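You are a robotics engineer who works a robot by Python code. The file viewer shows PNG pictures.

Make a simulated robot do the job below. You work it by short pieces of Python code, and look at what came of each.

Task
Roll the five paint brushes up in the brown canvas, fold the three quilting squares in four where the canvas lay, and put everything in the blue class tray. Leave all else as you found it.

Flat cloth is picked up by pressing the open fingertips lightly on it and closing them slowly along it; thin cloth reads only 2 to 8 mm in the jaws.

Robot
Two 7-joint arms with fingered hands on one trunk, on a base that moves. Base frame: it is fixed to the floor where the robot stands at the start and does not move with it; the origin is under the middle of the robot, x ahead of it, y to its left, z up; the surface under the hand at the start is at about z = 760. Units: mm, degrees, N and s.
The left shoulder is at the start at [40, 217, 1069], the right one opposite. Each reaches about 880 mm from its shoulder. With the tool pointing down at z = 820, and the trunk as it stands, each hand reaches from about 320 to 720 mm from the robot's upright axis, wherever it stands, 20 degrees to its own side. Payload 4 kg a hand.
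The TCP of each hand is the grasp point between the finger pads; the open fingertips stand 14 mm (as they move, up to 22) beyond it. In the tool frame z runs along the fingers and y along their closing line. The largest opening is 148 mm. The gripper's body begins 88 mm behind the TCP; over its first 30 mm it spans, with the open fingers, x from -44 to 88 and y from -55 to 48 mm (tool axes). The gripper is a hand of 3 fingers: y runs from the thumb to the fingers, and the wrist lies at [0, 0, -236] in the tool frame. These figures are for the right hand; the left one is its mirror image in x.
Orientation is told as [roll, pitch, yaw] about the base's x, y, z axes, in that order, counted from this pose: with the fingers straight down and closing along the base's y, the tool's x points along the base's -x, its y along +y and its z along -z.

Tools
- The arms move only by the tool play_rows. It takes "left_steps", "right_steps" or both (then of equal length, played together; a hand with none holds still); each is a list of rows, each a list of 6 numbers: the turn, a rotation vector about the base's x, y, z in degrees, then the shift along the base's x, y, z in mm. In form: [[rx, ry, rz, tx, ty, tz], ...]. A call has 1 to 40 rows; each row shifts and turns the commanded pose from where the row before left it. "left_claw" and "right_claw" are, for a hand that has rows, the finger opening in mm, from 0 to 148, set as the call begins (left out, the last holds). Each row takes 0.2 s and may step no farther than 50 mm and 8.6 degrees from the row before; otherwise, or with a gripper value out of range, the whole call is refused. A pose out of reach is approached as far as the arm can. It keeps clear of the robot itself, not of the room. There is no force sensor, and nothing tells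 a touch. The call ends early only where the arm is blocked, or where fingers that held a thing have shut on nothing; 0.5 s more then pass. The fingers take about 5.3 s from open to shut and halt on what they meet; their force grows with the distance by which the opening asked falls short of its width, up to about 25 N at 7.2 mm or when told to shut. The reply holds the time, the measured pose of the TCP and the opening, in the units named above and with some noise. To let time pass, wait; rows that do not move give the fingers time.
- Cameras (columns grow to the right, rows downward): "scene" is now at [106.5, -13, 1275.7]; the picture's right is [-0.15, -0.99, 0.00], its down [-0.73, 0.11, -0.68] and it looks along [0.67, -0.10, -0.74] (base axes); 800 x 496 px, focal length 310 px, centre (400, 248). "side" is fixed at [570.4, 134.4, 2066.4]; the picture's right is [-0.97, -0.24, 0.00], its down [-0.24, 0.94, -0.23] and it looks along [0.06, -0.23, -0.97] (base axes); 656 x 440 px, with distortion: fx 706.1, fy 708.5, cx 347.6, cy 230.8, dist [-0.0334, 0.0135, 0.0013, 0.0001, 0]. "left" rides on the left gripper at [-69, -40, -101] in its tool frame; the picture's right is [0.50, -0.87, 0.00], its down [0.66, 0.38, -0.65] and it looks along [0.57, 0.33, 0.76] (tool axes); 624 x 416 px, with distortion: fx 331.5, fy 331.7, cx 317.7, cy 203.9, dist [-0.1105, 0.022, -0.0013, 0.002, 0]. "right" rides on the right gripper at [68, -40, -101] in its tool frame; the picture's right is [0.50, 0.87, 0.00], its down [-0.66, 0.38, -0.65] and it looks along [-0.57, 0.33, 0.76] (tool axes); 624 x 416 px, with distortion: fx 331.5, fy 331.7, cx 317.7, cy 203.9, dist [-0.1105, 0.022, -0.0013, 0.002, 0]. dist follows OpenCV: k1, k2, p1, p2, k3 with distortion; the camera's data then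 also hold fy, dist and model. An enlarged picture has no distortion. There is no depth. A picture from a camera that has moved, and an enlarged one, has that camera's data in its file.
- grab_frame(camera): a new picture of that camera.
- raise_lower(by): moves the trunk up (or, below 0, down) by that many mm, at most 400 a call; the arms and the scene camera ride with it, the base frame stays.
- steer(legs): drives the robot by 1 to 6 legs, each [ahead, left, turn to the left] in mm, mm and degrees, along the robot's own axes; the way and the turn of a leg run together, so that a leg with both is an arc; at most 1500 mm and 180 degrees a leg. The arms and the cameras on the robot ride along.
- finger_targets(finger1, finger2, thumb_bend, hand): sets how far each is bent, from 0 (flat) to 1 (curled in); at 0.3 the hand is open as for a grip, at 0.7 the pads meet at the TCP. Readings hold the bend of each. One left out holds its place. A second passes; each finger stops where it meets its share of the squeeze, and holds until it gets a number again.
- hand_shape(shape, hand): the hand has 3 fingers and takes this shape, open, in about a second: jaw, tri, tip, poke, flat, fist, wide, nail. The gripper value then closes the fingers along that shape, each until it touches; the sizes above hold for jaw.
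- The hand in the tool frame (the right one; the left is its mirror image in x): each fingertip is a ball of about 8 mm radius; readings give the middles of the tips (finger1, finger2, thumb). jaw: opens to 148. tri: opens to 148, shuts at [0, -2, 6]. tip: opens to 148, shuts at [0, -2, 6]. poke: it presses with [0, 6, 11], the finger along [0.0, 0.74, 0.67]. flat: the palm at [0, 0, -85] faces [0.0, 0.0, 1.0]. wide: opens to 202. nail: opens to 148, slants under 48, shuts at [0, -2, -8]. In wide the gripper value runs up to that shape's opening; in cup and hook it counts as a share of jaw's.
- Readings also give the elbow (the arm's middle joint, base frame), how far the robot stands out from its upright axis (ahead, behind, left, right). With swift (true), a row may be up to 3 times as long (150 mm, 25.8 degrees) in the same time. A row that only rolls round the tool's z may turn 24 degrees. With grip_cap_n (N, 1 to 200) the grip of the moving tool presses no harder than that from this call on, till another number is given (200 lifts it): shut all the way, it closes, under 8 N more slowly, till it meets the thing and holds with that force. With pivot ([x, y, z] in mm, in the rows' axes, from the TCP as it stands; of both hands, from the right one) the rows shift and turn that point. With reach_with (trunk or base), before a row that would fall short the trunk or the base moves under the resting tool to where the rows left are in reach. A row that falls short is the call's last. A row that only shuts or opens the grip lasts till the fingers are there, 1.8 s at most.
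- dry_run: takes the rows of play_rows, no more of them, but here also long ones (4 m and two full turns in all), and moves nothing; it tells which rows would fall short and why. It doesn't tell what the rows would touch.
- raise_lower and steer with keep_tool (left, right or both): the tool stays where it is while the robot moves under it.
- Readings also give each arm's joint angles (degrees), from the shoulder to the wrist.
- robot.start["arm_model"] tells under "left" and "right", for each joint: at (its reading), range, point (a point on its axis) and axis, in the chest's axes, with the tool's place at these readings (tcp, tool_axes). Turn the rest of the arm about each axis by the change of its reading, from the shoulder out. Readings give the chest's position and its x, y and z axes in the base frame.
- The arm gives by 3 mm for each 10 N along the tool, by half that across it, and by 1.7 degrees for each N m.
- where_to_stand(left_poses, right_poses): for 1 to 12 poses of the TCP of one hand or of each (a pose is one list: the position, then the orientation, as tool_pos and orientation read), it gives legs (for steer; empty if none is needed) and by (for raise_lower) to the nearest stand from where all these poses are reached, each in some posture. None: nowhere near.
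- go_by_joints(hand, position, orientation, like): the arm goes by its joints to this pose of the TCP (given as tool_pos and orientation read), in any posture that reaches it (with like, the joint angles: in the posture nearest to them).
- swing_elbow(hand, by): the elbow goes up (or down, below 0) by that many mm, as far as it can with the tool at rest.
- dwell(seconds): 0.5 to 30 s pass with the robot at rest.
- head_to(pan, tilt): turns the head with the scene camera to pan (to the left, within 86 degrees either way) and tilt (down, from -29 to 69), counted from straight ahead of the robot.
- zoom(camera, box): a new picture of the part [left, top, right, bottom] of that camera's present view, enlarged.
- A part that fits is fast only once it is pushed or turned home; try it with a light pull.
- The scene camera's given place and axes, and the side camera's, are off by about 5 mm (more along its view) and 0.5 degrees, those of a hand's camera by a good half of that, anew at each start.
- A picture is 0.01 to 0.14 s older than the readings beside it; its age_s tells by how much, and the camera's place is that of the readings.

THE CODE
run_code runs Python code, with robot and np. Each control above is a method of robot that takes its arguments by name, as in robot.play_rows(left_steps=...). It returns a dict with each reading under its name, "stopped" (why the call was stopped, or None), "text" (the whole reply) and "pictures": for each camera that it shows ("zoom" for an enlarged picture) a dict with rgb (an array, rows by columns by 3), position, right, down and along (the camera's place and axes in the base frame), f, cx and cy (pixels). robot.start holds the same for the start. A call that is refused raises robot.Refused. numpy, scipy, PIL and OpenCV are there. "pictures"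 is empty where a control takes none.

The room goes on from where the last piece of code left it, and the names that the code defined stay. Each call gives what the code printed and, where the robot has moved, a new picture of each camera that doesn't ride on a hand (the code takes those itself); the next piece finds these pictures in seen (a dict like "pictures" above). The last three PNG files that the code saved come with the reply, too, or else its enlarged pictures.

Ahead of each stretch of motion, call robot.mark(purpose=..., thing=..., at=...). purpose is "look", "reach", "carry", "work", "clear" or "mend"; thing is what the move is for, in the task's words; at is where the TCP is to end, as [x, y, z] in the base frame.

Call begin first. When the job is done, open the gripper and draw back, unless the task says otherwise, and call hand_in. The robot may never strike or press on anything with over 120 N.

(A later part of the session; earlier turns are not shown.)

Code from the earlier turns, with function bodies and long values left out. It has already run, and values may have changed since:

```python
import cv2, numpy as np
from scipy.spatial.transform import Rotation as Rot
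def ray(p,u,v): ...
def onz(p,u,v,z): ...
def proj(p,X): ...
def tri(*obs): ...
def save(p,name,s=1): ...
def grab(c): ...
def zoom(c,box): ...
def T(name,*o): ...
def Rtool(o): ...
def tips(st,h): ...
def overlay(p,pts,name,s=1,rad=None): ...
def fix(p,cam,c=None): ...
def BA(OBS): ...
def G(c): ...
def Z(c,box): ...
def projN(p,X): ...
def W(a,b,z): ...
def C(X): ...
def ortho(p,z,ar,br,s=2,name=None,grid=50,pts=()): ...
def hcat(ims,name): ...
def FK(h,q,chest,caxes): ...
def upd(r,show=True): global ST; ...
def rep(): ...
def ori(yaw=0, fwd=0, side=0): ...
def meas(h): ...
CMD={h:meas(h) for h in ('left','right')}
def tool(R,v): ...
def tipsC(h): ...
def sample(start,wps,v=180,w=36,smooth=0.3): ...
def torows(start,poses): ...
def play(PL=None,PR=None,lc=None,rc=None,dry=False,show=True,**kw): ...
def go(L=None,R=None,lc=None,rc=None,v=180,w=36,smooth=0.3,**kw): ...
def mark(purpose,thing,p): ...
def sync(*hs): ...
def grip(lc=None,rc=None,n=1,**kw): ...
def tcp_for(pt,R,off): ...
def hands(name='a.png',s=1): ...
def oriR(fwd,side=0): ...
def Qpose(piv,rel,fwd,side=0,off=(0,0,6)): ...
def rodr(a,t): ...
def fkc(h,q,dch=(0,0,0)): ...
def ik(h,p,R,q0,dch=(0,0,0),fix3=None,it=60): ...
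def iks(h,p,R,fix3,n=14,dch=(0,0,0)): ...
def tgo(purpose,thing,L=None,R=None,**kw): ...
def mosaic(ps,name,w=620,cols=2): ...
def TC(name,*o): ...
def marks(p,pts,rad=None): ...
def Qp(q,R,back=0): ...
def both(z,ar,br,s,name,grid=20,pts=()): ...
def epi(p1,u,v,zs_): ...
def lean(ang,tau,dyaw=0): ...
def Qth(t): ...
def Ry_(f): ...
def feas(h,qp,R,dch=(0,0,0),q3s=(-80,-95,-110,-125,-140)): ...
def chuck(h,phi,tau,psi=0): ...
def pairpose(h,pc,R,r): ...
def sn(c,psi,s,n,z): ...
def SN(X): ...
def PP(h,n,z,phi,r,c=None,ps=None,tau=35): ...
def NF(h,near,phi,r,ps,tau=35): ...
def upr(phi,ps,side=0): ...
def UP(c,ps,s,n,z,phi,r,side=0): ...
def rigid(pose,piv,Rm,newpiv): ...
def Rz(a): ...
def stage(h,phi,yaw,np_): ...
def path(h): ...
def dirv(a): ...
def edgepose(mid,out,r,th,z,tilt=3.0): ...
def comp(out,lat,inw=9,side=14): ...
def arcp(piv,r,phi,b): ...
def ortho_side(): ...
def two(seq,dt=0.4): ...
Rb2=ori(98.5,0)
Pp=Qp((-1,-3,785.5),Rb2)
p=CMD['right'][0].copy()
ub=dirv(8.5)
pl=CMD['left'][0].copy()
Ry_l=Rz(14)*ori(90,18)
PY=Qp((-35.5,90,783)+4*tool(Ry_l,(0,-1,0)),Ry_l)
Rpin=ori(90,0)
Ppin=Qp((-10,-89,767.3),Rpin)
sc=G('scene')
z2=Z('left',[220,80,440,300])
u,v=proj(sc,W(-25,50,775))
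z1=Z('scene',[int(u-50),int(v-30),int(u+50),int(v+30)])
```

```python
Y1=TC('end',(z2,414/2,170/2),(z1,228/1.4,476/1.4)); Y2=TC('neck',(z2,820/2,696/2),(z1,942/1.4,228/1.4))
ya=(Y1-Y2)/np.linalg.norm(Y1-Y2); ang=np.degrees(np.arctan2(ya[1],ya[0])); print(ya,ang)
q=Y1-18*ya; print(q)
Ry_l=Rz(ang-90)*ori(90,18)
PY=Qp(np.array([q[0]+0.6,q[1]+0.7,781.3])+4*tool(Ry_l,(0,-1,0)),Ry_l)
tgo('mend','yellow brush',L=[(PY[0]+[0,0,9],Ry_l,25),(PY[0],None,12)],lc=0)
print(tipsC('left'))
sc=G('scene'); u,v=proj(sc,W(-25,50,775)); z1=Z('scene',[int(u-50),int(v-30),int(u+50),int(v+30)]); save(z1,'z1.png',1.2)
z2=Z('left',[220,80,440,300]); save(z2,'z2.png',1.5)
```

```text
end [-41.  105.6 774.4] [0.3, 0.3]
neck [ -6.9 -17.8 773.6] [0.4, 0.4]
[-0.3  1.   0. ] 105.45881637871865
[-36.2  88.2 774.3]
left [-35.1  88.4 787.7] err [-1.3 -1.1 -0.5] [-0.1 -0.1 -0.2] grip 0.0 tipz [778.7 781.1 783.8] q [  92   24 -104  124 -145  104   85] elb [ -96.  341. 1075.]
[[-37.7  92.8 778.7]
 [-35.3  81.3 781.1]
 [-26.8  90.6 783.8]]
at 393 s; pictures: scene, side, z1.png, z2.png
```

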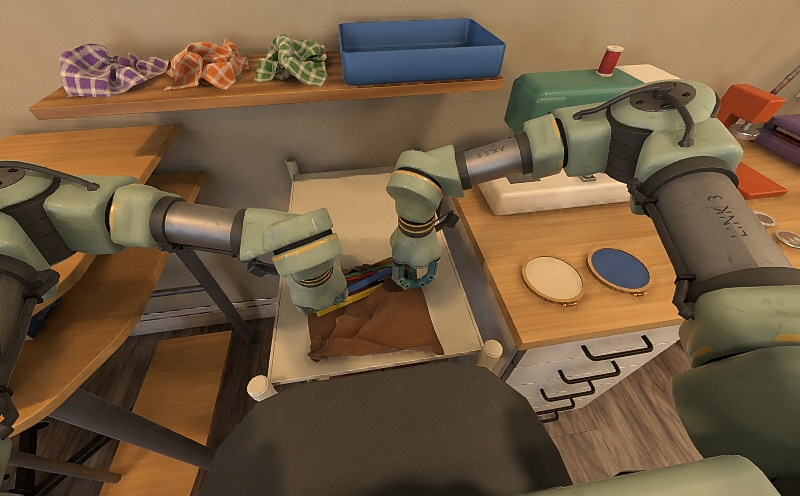

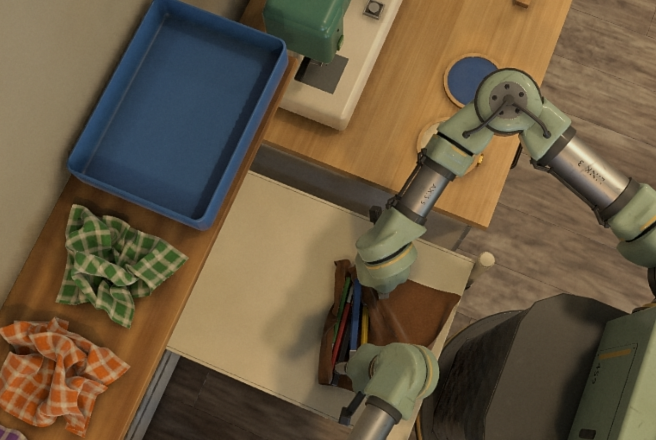

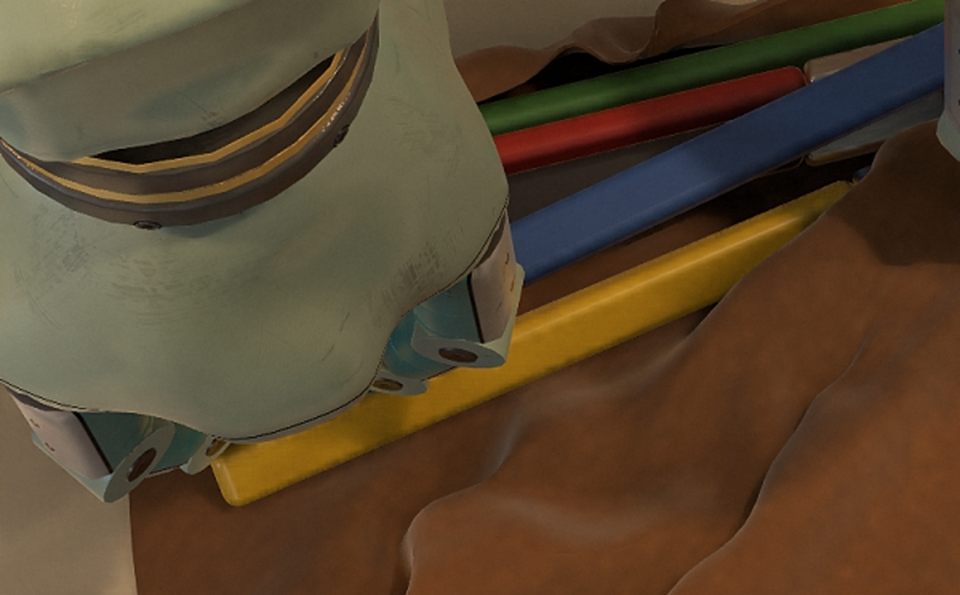

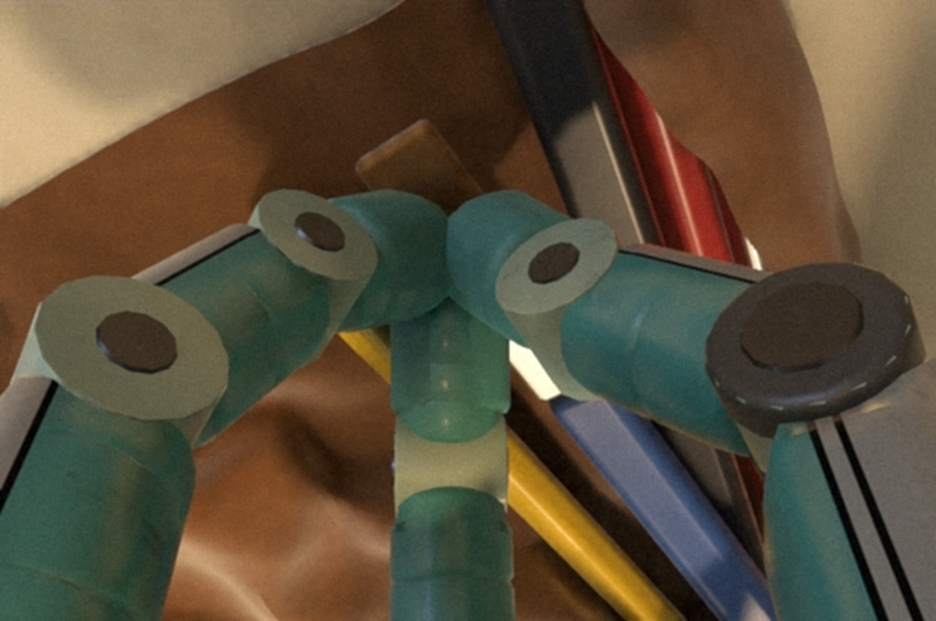

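```python
print(C(onz(z1,236/1.2,505/1.2,762)),C(onz(z1,214/1.2,460/1.2,773)),C(onz(z1,500/1.2,385/1.2,762)))
p=CMD['left'][0].copy()
tgo('mend','yellow brush',L=[(p+[-3,-0.8,-4.5],None,8)])
print(tipsC('left'))
sc=G('scene'); u,v=proj(sc,W(-25,50,775)); z1=Z('scene',[int(u-50),int(v-30),int(u+50),int(v+30)]); save(z1,'z1.png',1.2)
z2=Z('left',[220,80,440,300]); save(z2,'z2.png',1.5)
```

```text
[-56.6  99.9 762. ] [-52.8 102.1 773. ] [-36.6  48.  762. ]
left [-37.7  88.  782.8] err [-1.  -0.7 -0.9] [-0.1 -0.1 -0.2] grip 0.0 tipz [776.2 775.8 779.2] q [  92   24 -104  124 -146  104   85] elb [ -94.  340. 1072.]
[[-42.1  92.4 776.2]
 [-37.4  81.5 775.8]
 [-31.4  89.4 779.2]]
at 395 s; pictures: scene, side, z1.png, z2.png
```

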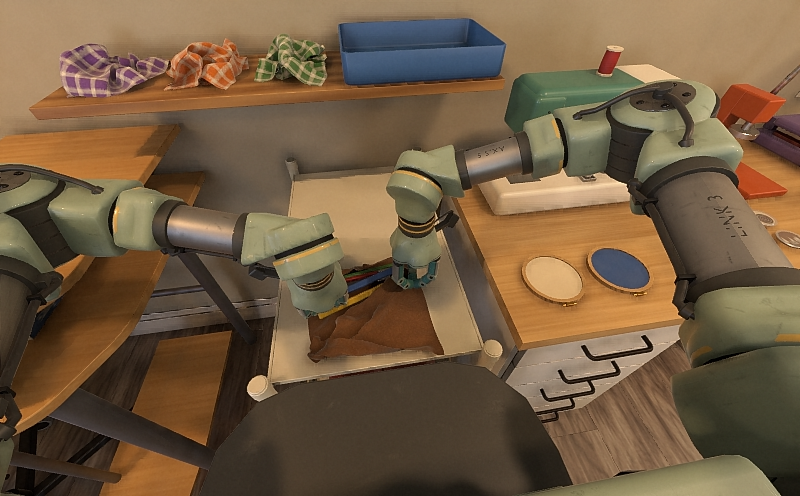

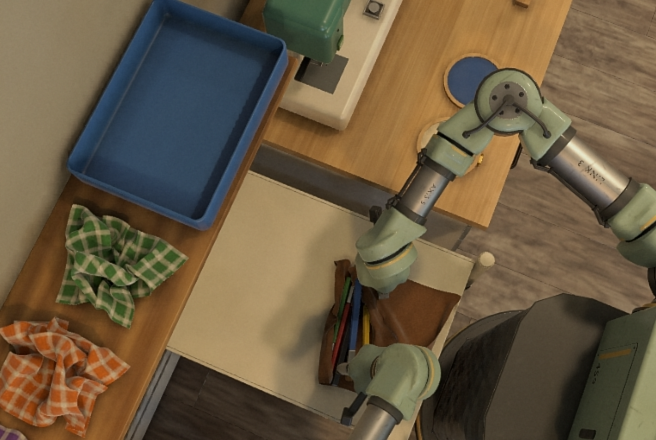

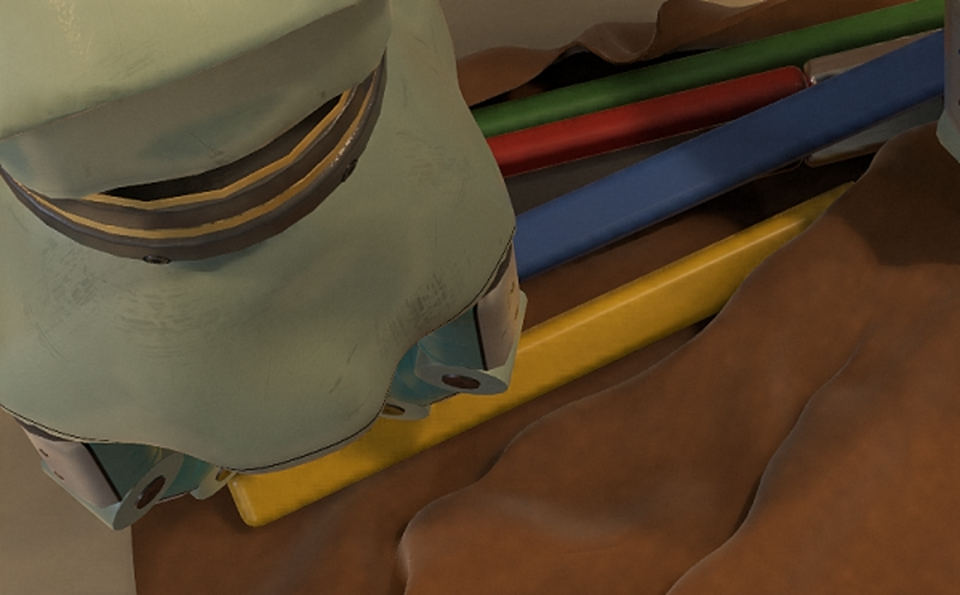

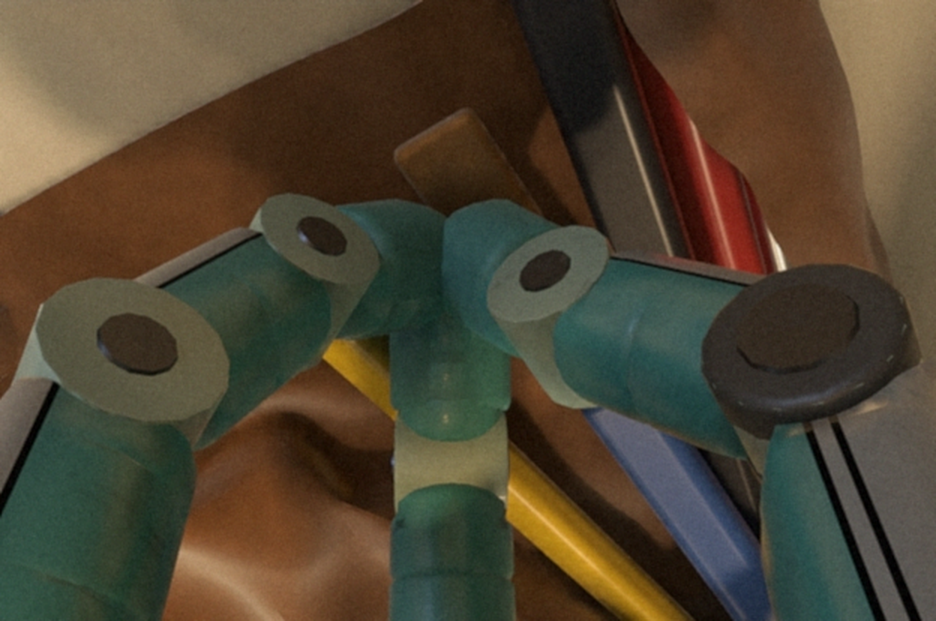

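```python
p=CMD['left'][0].copy(); un=dirv(200)
Rn=Rz(24)*ori(90,2)
tgo('mend','yellow brush',L=[(p+2*un+[0,0,-3.5],None,10),(p+19*un+[0,0,-4],None,25),(p+17*un+[0,0,14],None,45)])
tgo('mend','yellow brush',L=[((-62,68,802),Rn,30),('wait',0.3)],lc=34)
lf=G('left'); sc=G('scene')
u,v=proj(sc,W(-35,40,775)); z1=Z('scene',[int(u-60),int(v-35),int(u+60),int(v+40)]); save(z1,'z1.png',1.4)
z2=Z('left',[150,0,480,330]); save(z2,'z2.png',2)
```

```text
left [-54.  82. 797.] err [-1.3 -0.9 -0.7] [-0.1 -0.1 -0.2] grip 0.0 tipz [788.1 789.5 793.8] q [  93   23 -103  127 -145  106   87] elb [ -92.  334. 1081.]
left [-63.2  67.1 801.6] err [-1.2 -0.9 -0.4] [-0.2 -0.1  0. ] grip 36.0 tipz [795.3 795.3 796.1] q [  89   24  -94  116 -128  105   83] elb [ -96.  342. 1060.]
at 399 s; pictures: scene, side, z1.png, z2.png
```

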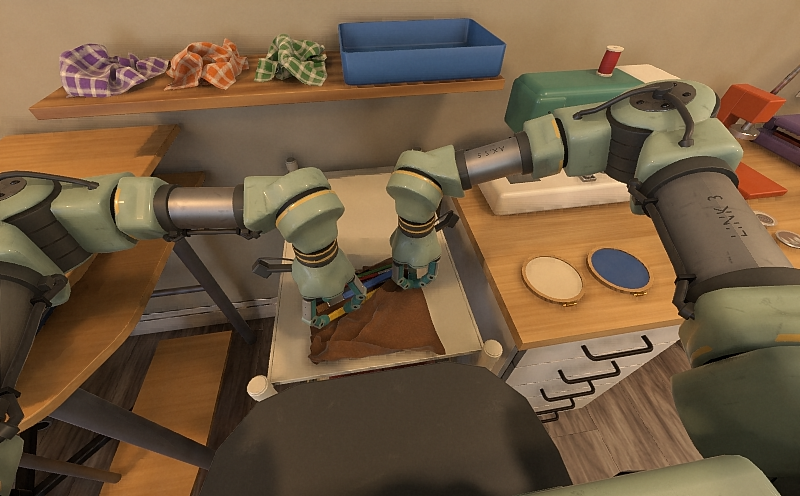

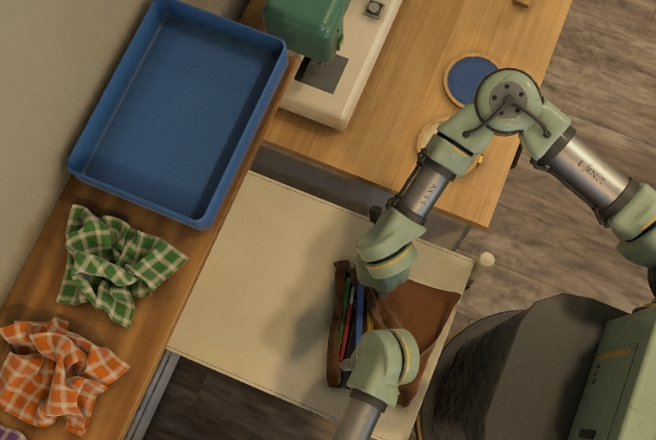

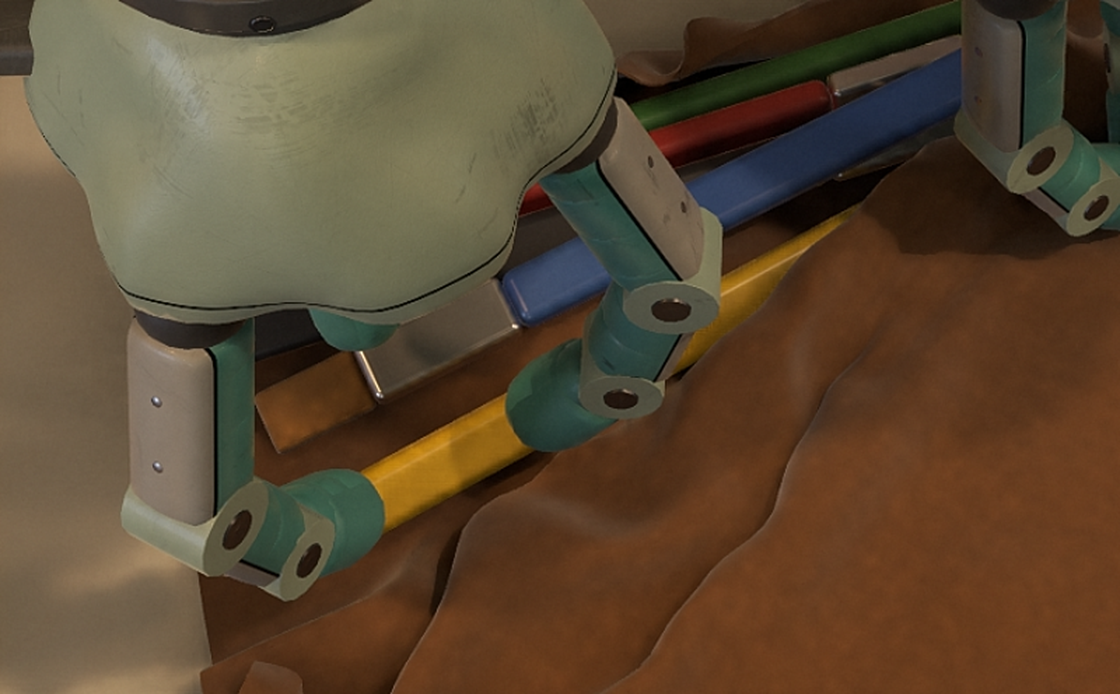

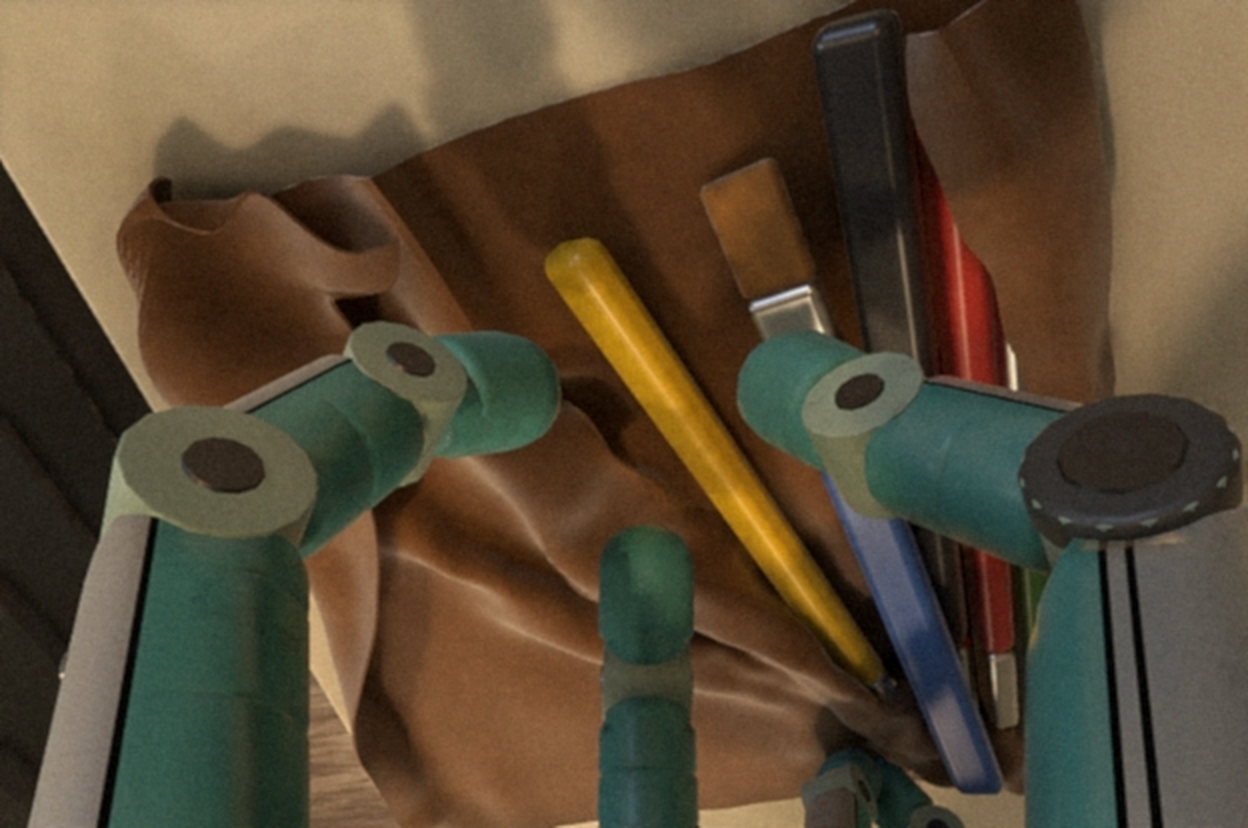

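```python
def line3(p1,pts1,p2,pts2):
    def plane(p,pts):
        o=np.array(p['position']); r=[onz(p,u,v,760)-o for u,v in pts]; n=np.cross(r[0],r[1]); return n/np.linalg.norm(n),o
    n2,o2=plane(p2,pts2); out=[]
    o=np.array(p1['position'])
    for u,v in pts1:
        r=onz(p1,u,v,760)-o; t=n2@(o2-o)/(n2@r); out.append(C(o+t*r))
    return out
A=line3(z2,[(578/2,268/2),(870/2,675/2)],z1,[(385/1.4,497/1.4),(760/1.4,278/1.4)]); print(A)
for nm,(u,v) in dict(bristle_near=(703,190),fer_near=(752,305),bristle_far=(768,160)).items(): print(nm,C(onz(z2,u/2,v/2,768)))
print(C(onz(z1,283/1.4,452/1.4,766)),C(onz(z1,380/1.4,402/1.4,768)),C(onz(z1,520/1.4,325/1.4,768)))
```

```text
[array([-71. ,  90. , 766.3]), array([ -8.9, -32.1, 769.6])]
bristle_near [-47.9 101.6 768. ]
fer_near [-39.9  79.8 768. ]
bristle_far [-37.  105.1 768. ]
[-50.9  98.3 766. ] [-43.2  78.6 768. ] [-28.7  49.7 768. ]
at 399 s; pictures: none, as the robot has not moved
```

```python
un=dirv(27); ua=dirv(117); Rn=Rz(27)*ori(90,2)
Pn=Qp(np.array([-65.5,79.5,772.3])-6.0*un+[1.0,0.9,0.4],Rn)
tgo('mend','yellow brush',L=[(Pn[0]+[0,0,13],Rn,25),(Pn[0],None,16)],lc=25)
print(tipsC('left'))
grip(lc=0,n=1,grip_cap_n=14); print(tipsC('left'))
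z2=Z('left',[150,0,480,330]); save(z2,'z2.png',1.6)
sc=G('scene'); u,v=proj(sc,W(-35,40,775)); z1=Z('scene',[int(u-60),int(v-35),int(u+60),int(v+40)]); save(z1,'z1.png',1.2)
```

```text
left [-71.2  76.4 778.1] err [-1.2 -1.2 -0.6] [-0.3  0.1 -0. ] grip 25.7 tipz [771.2 771.5 771.7] q [  86   26  -95  118 -131  104   87] elb [-100.  352. 1042.]
[[-87.8  87.3 771.2]
 [-72.   56.2 771.5]
 [-52.1  85.7 771.7]]
left [-71.2  76.4 777.9] err [-1.2 -1.2 -0.8] [-0.3  0.1 -0. ] grip 9.2 tipz [773.7 771.6 773.8] q [  86   26  -95  118 -131  104   87] elb [-100.  352. 1041.]
[[-78.9  83.7 773.7]
 [-73.   73.9 771.6]
 [-57.9  83.2 773.8]]
at 403 s; pictures: scene, side, z2.png, z1.png
```

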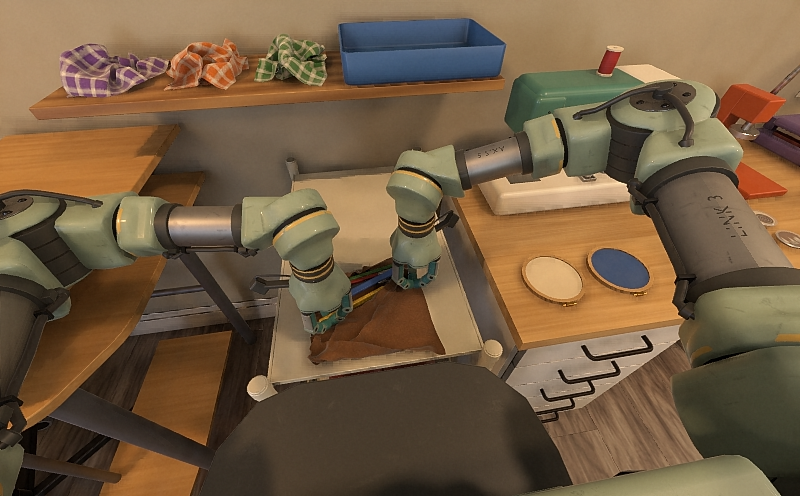

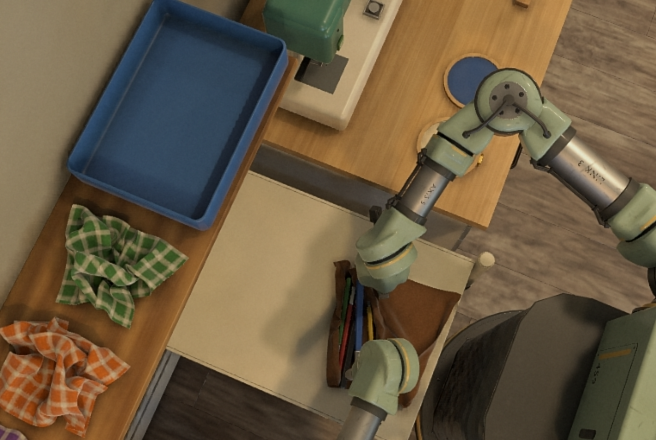

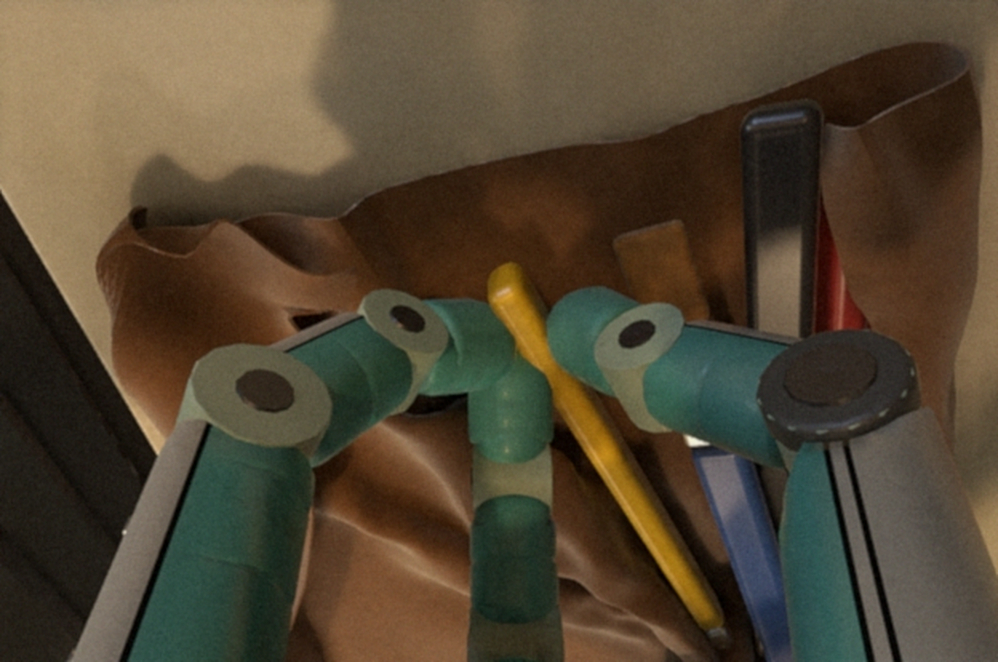

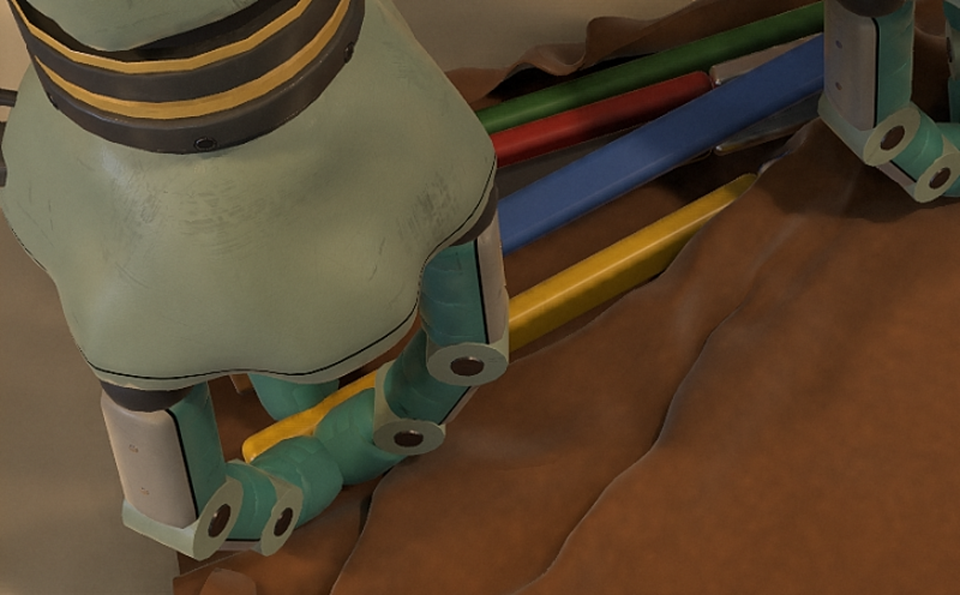

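```python
p=CMD['left'][0].copy()
tgo('mend','yellow brush',L=[(p+8*ua+[0,0,6],None,20),(p+35*ua+[0,0,16],None,35),(p+66*ua+[0,0,20],None,40)])
print(tipsC('left'))
hands(s=1.4)
both(770,(-170,90),(-170,190),2.6,'top.png',grid=20)
```

```text
left [-101.5  135.6  797.6] err [-1.5 -0.8 -1.1] [-0.3  0.1 -0. ] grip 9.1 tipz [793.4 791.3 793.5] q [  88   36  -96  129 -130  105   87] elb [-129.  410. 1059.]
[[-109.1  142.9  793.4]
 [-103.2  133.1  791.3]
 [ -88.1  142.4  793.5]]
at 407 s; pictures: scene, side, a.png, top.png
```

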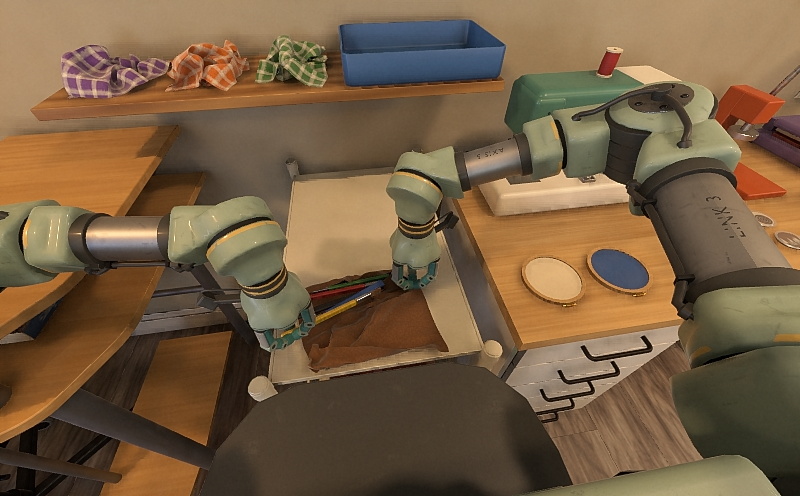

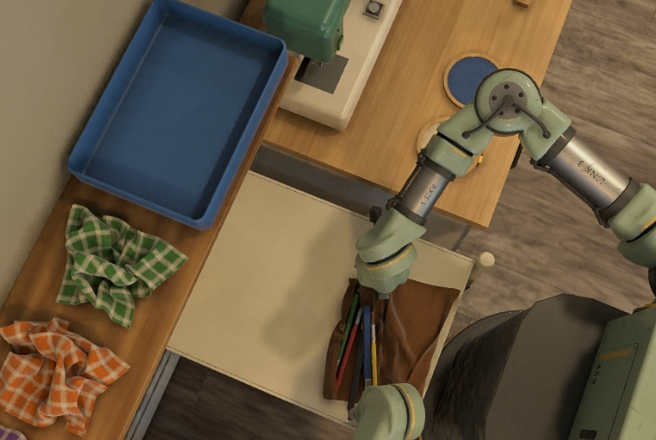

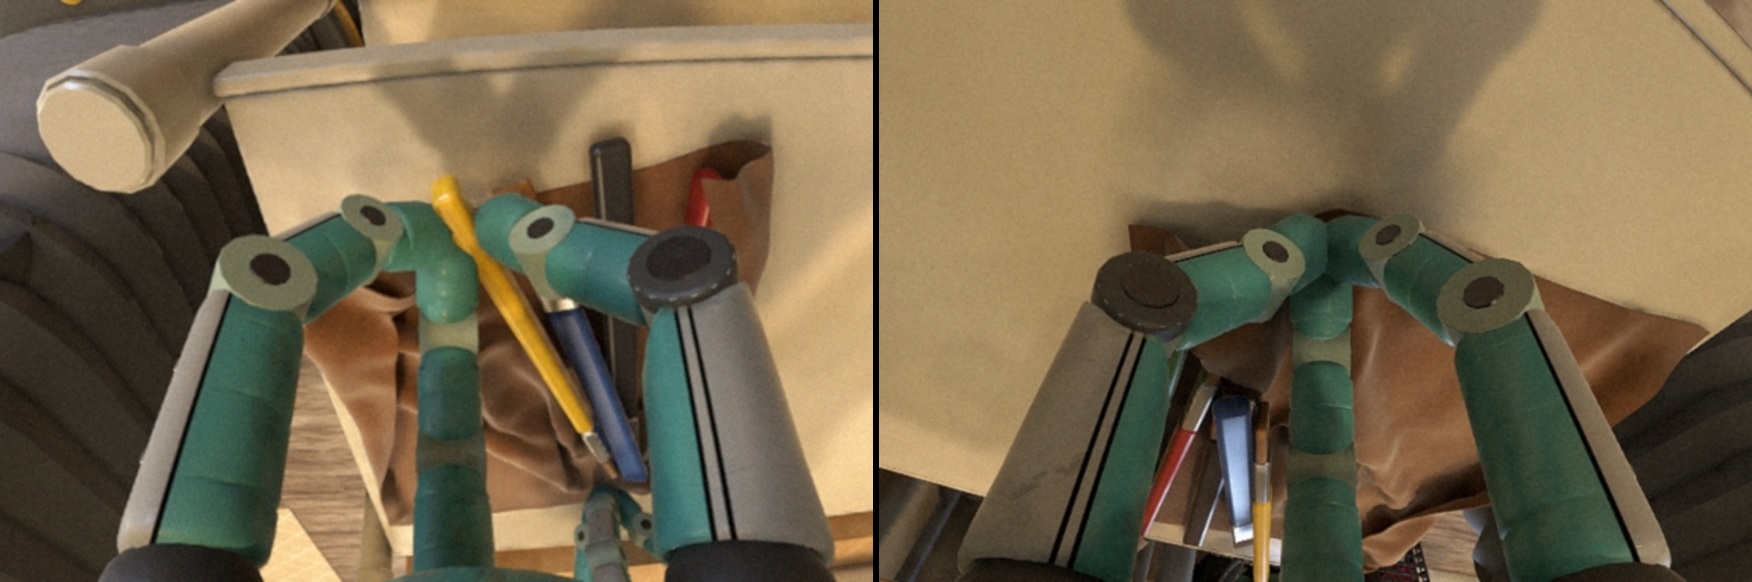

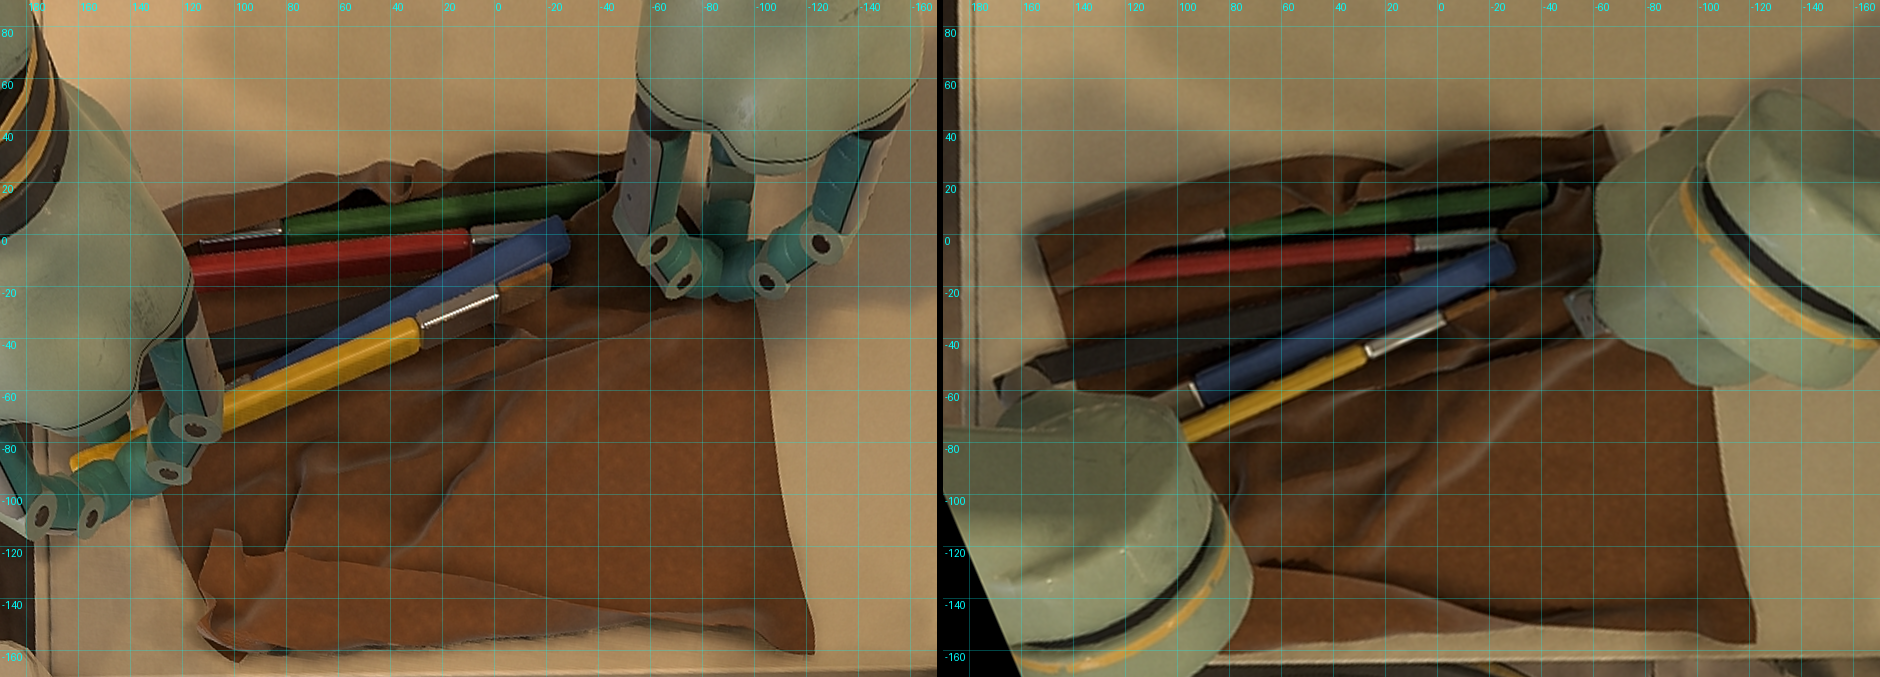

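```python
p=CMD['left'][0].copy(); pr=CMD['right'][0].copy()
Rn2=Rot.from_rotvec(np.radians(-2.5)*dirv(6))*Rz(-18)*CMD['left'][1]
pt=np.array([-13.3,103,794.5])
tgo('mend','yellow brush',L=[(p+[0,0,22],None,40),(pt+[0,0,22],Rn2,60),(pt+[0,0,6],None,25)],R=[(pr+[0,0,15],None,30),((-30,-95,850),ori(105,0),70)],rc=36)
hands(s=1.4)
both(778,(-170,90),(-170,190),2.6,'top.png',grid=20)
```

```text
left [-13.7 102.2 799.6] err [-0.4 -0.8 -0.9] [-0.  -0.3  0.3] grip 9.1 tipz [794.9 793.4 795.6] q [  90   30  -96  110 -124   98   59] elb [-110.  376. 1068.]
right [-30.6 -94.2 850.1] err [-0.6  0.8  0.1] [-0.  -0.  -0.3] grip 35.2 tipz [843.9 843.6 843.6] q [ 108   26 -111  111 -105   87   40] elb [-112. -352. 1165.]
at 410 s; pictures: scene, side, a.png, top.png
```

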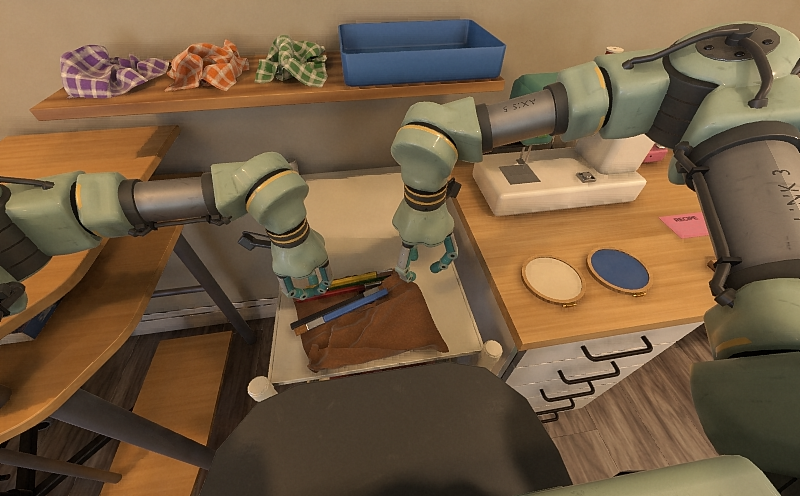

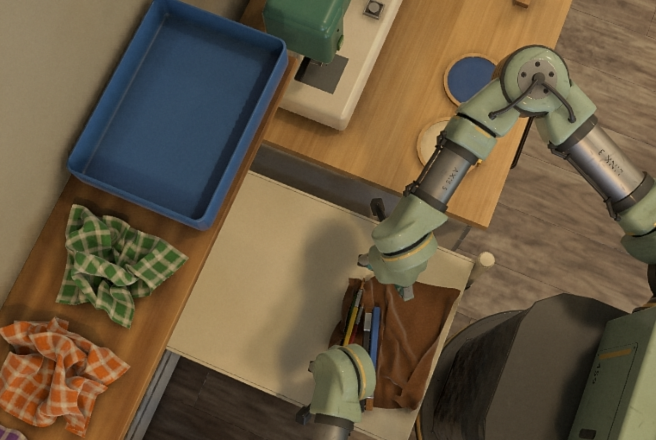

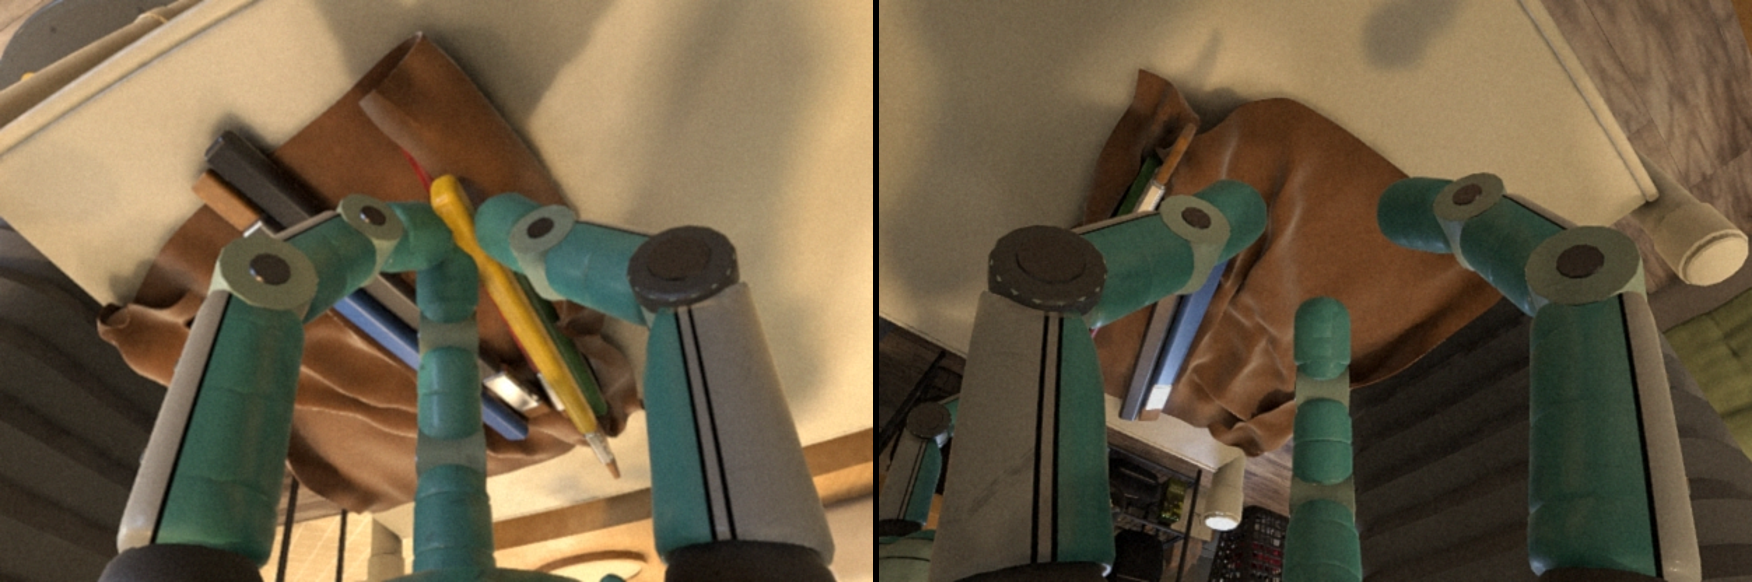

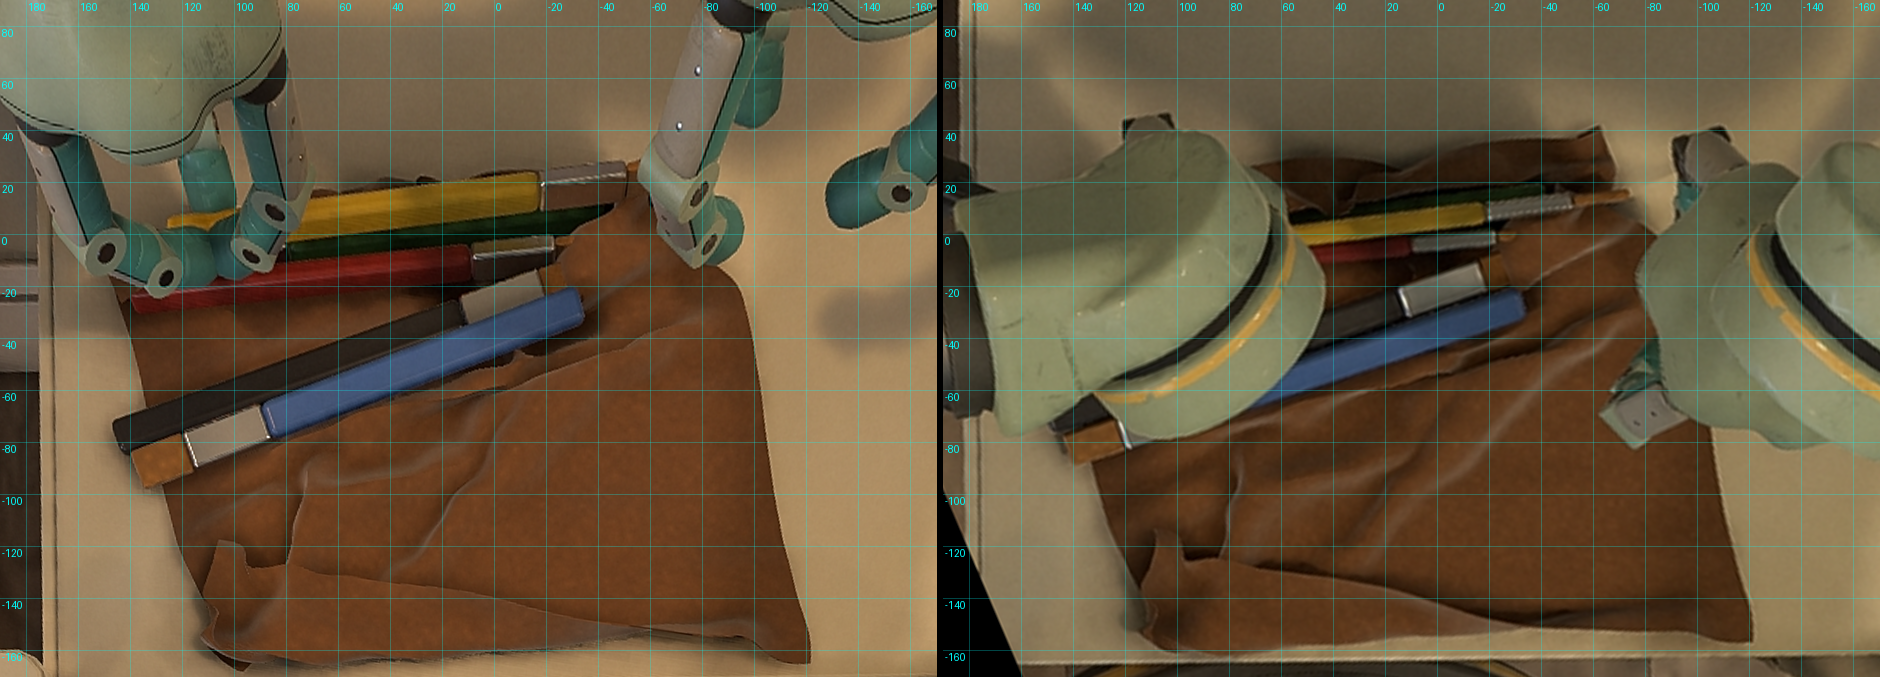

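```python
Rn3=Rot.from_rotvec(np.radians(1.2)*dirv(6))*Rz(-2.2)*CMD['left'][1]
pt=np.array([-14.5,108,792.0])
tgo('mend','yellow brush',L=[(pt+[0,0,5],Rn3,14),(pt,None,10)])
tgo('clear','yellow brush',L=[('wait',0.9),(pt+[0,2,10],None,20),(pt+[-20,20,55],ori(105,0),70)],lc=30,grip_cap_n=200)
hands(s=1.4)
both(772,(-170,90),(-170,190),2.6,'top.png',grid=20)
```

```text
left [-15.1 107.  791.5] err [-0.6 -1.  -0.5] [-0.2  0.1 -0. ] grip 9.1 tipz [787.  785.3 787.4] q [  90   30  -98  109 -124   97   57] elb [-110.  376. 1067.]
left [-35.3 127.4 845.9] err [-0.8 -0.6 -1.1] [-0.1 -0.3  0.1] grip 29.2 tipz [839.  839.3 840.4] q [  96   34  -95  114 -120  104   62] elb [-120.  395. 1100.]
at 416 s; pictures: scene, side, a.png, top.png
```

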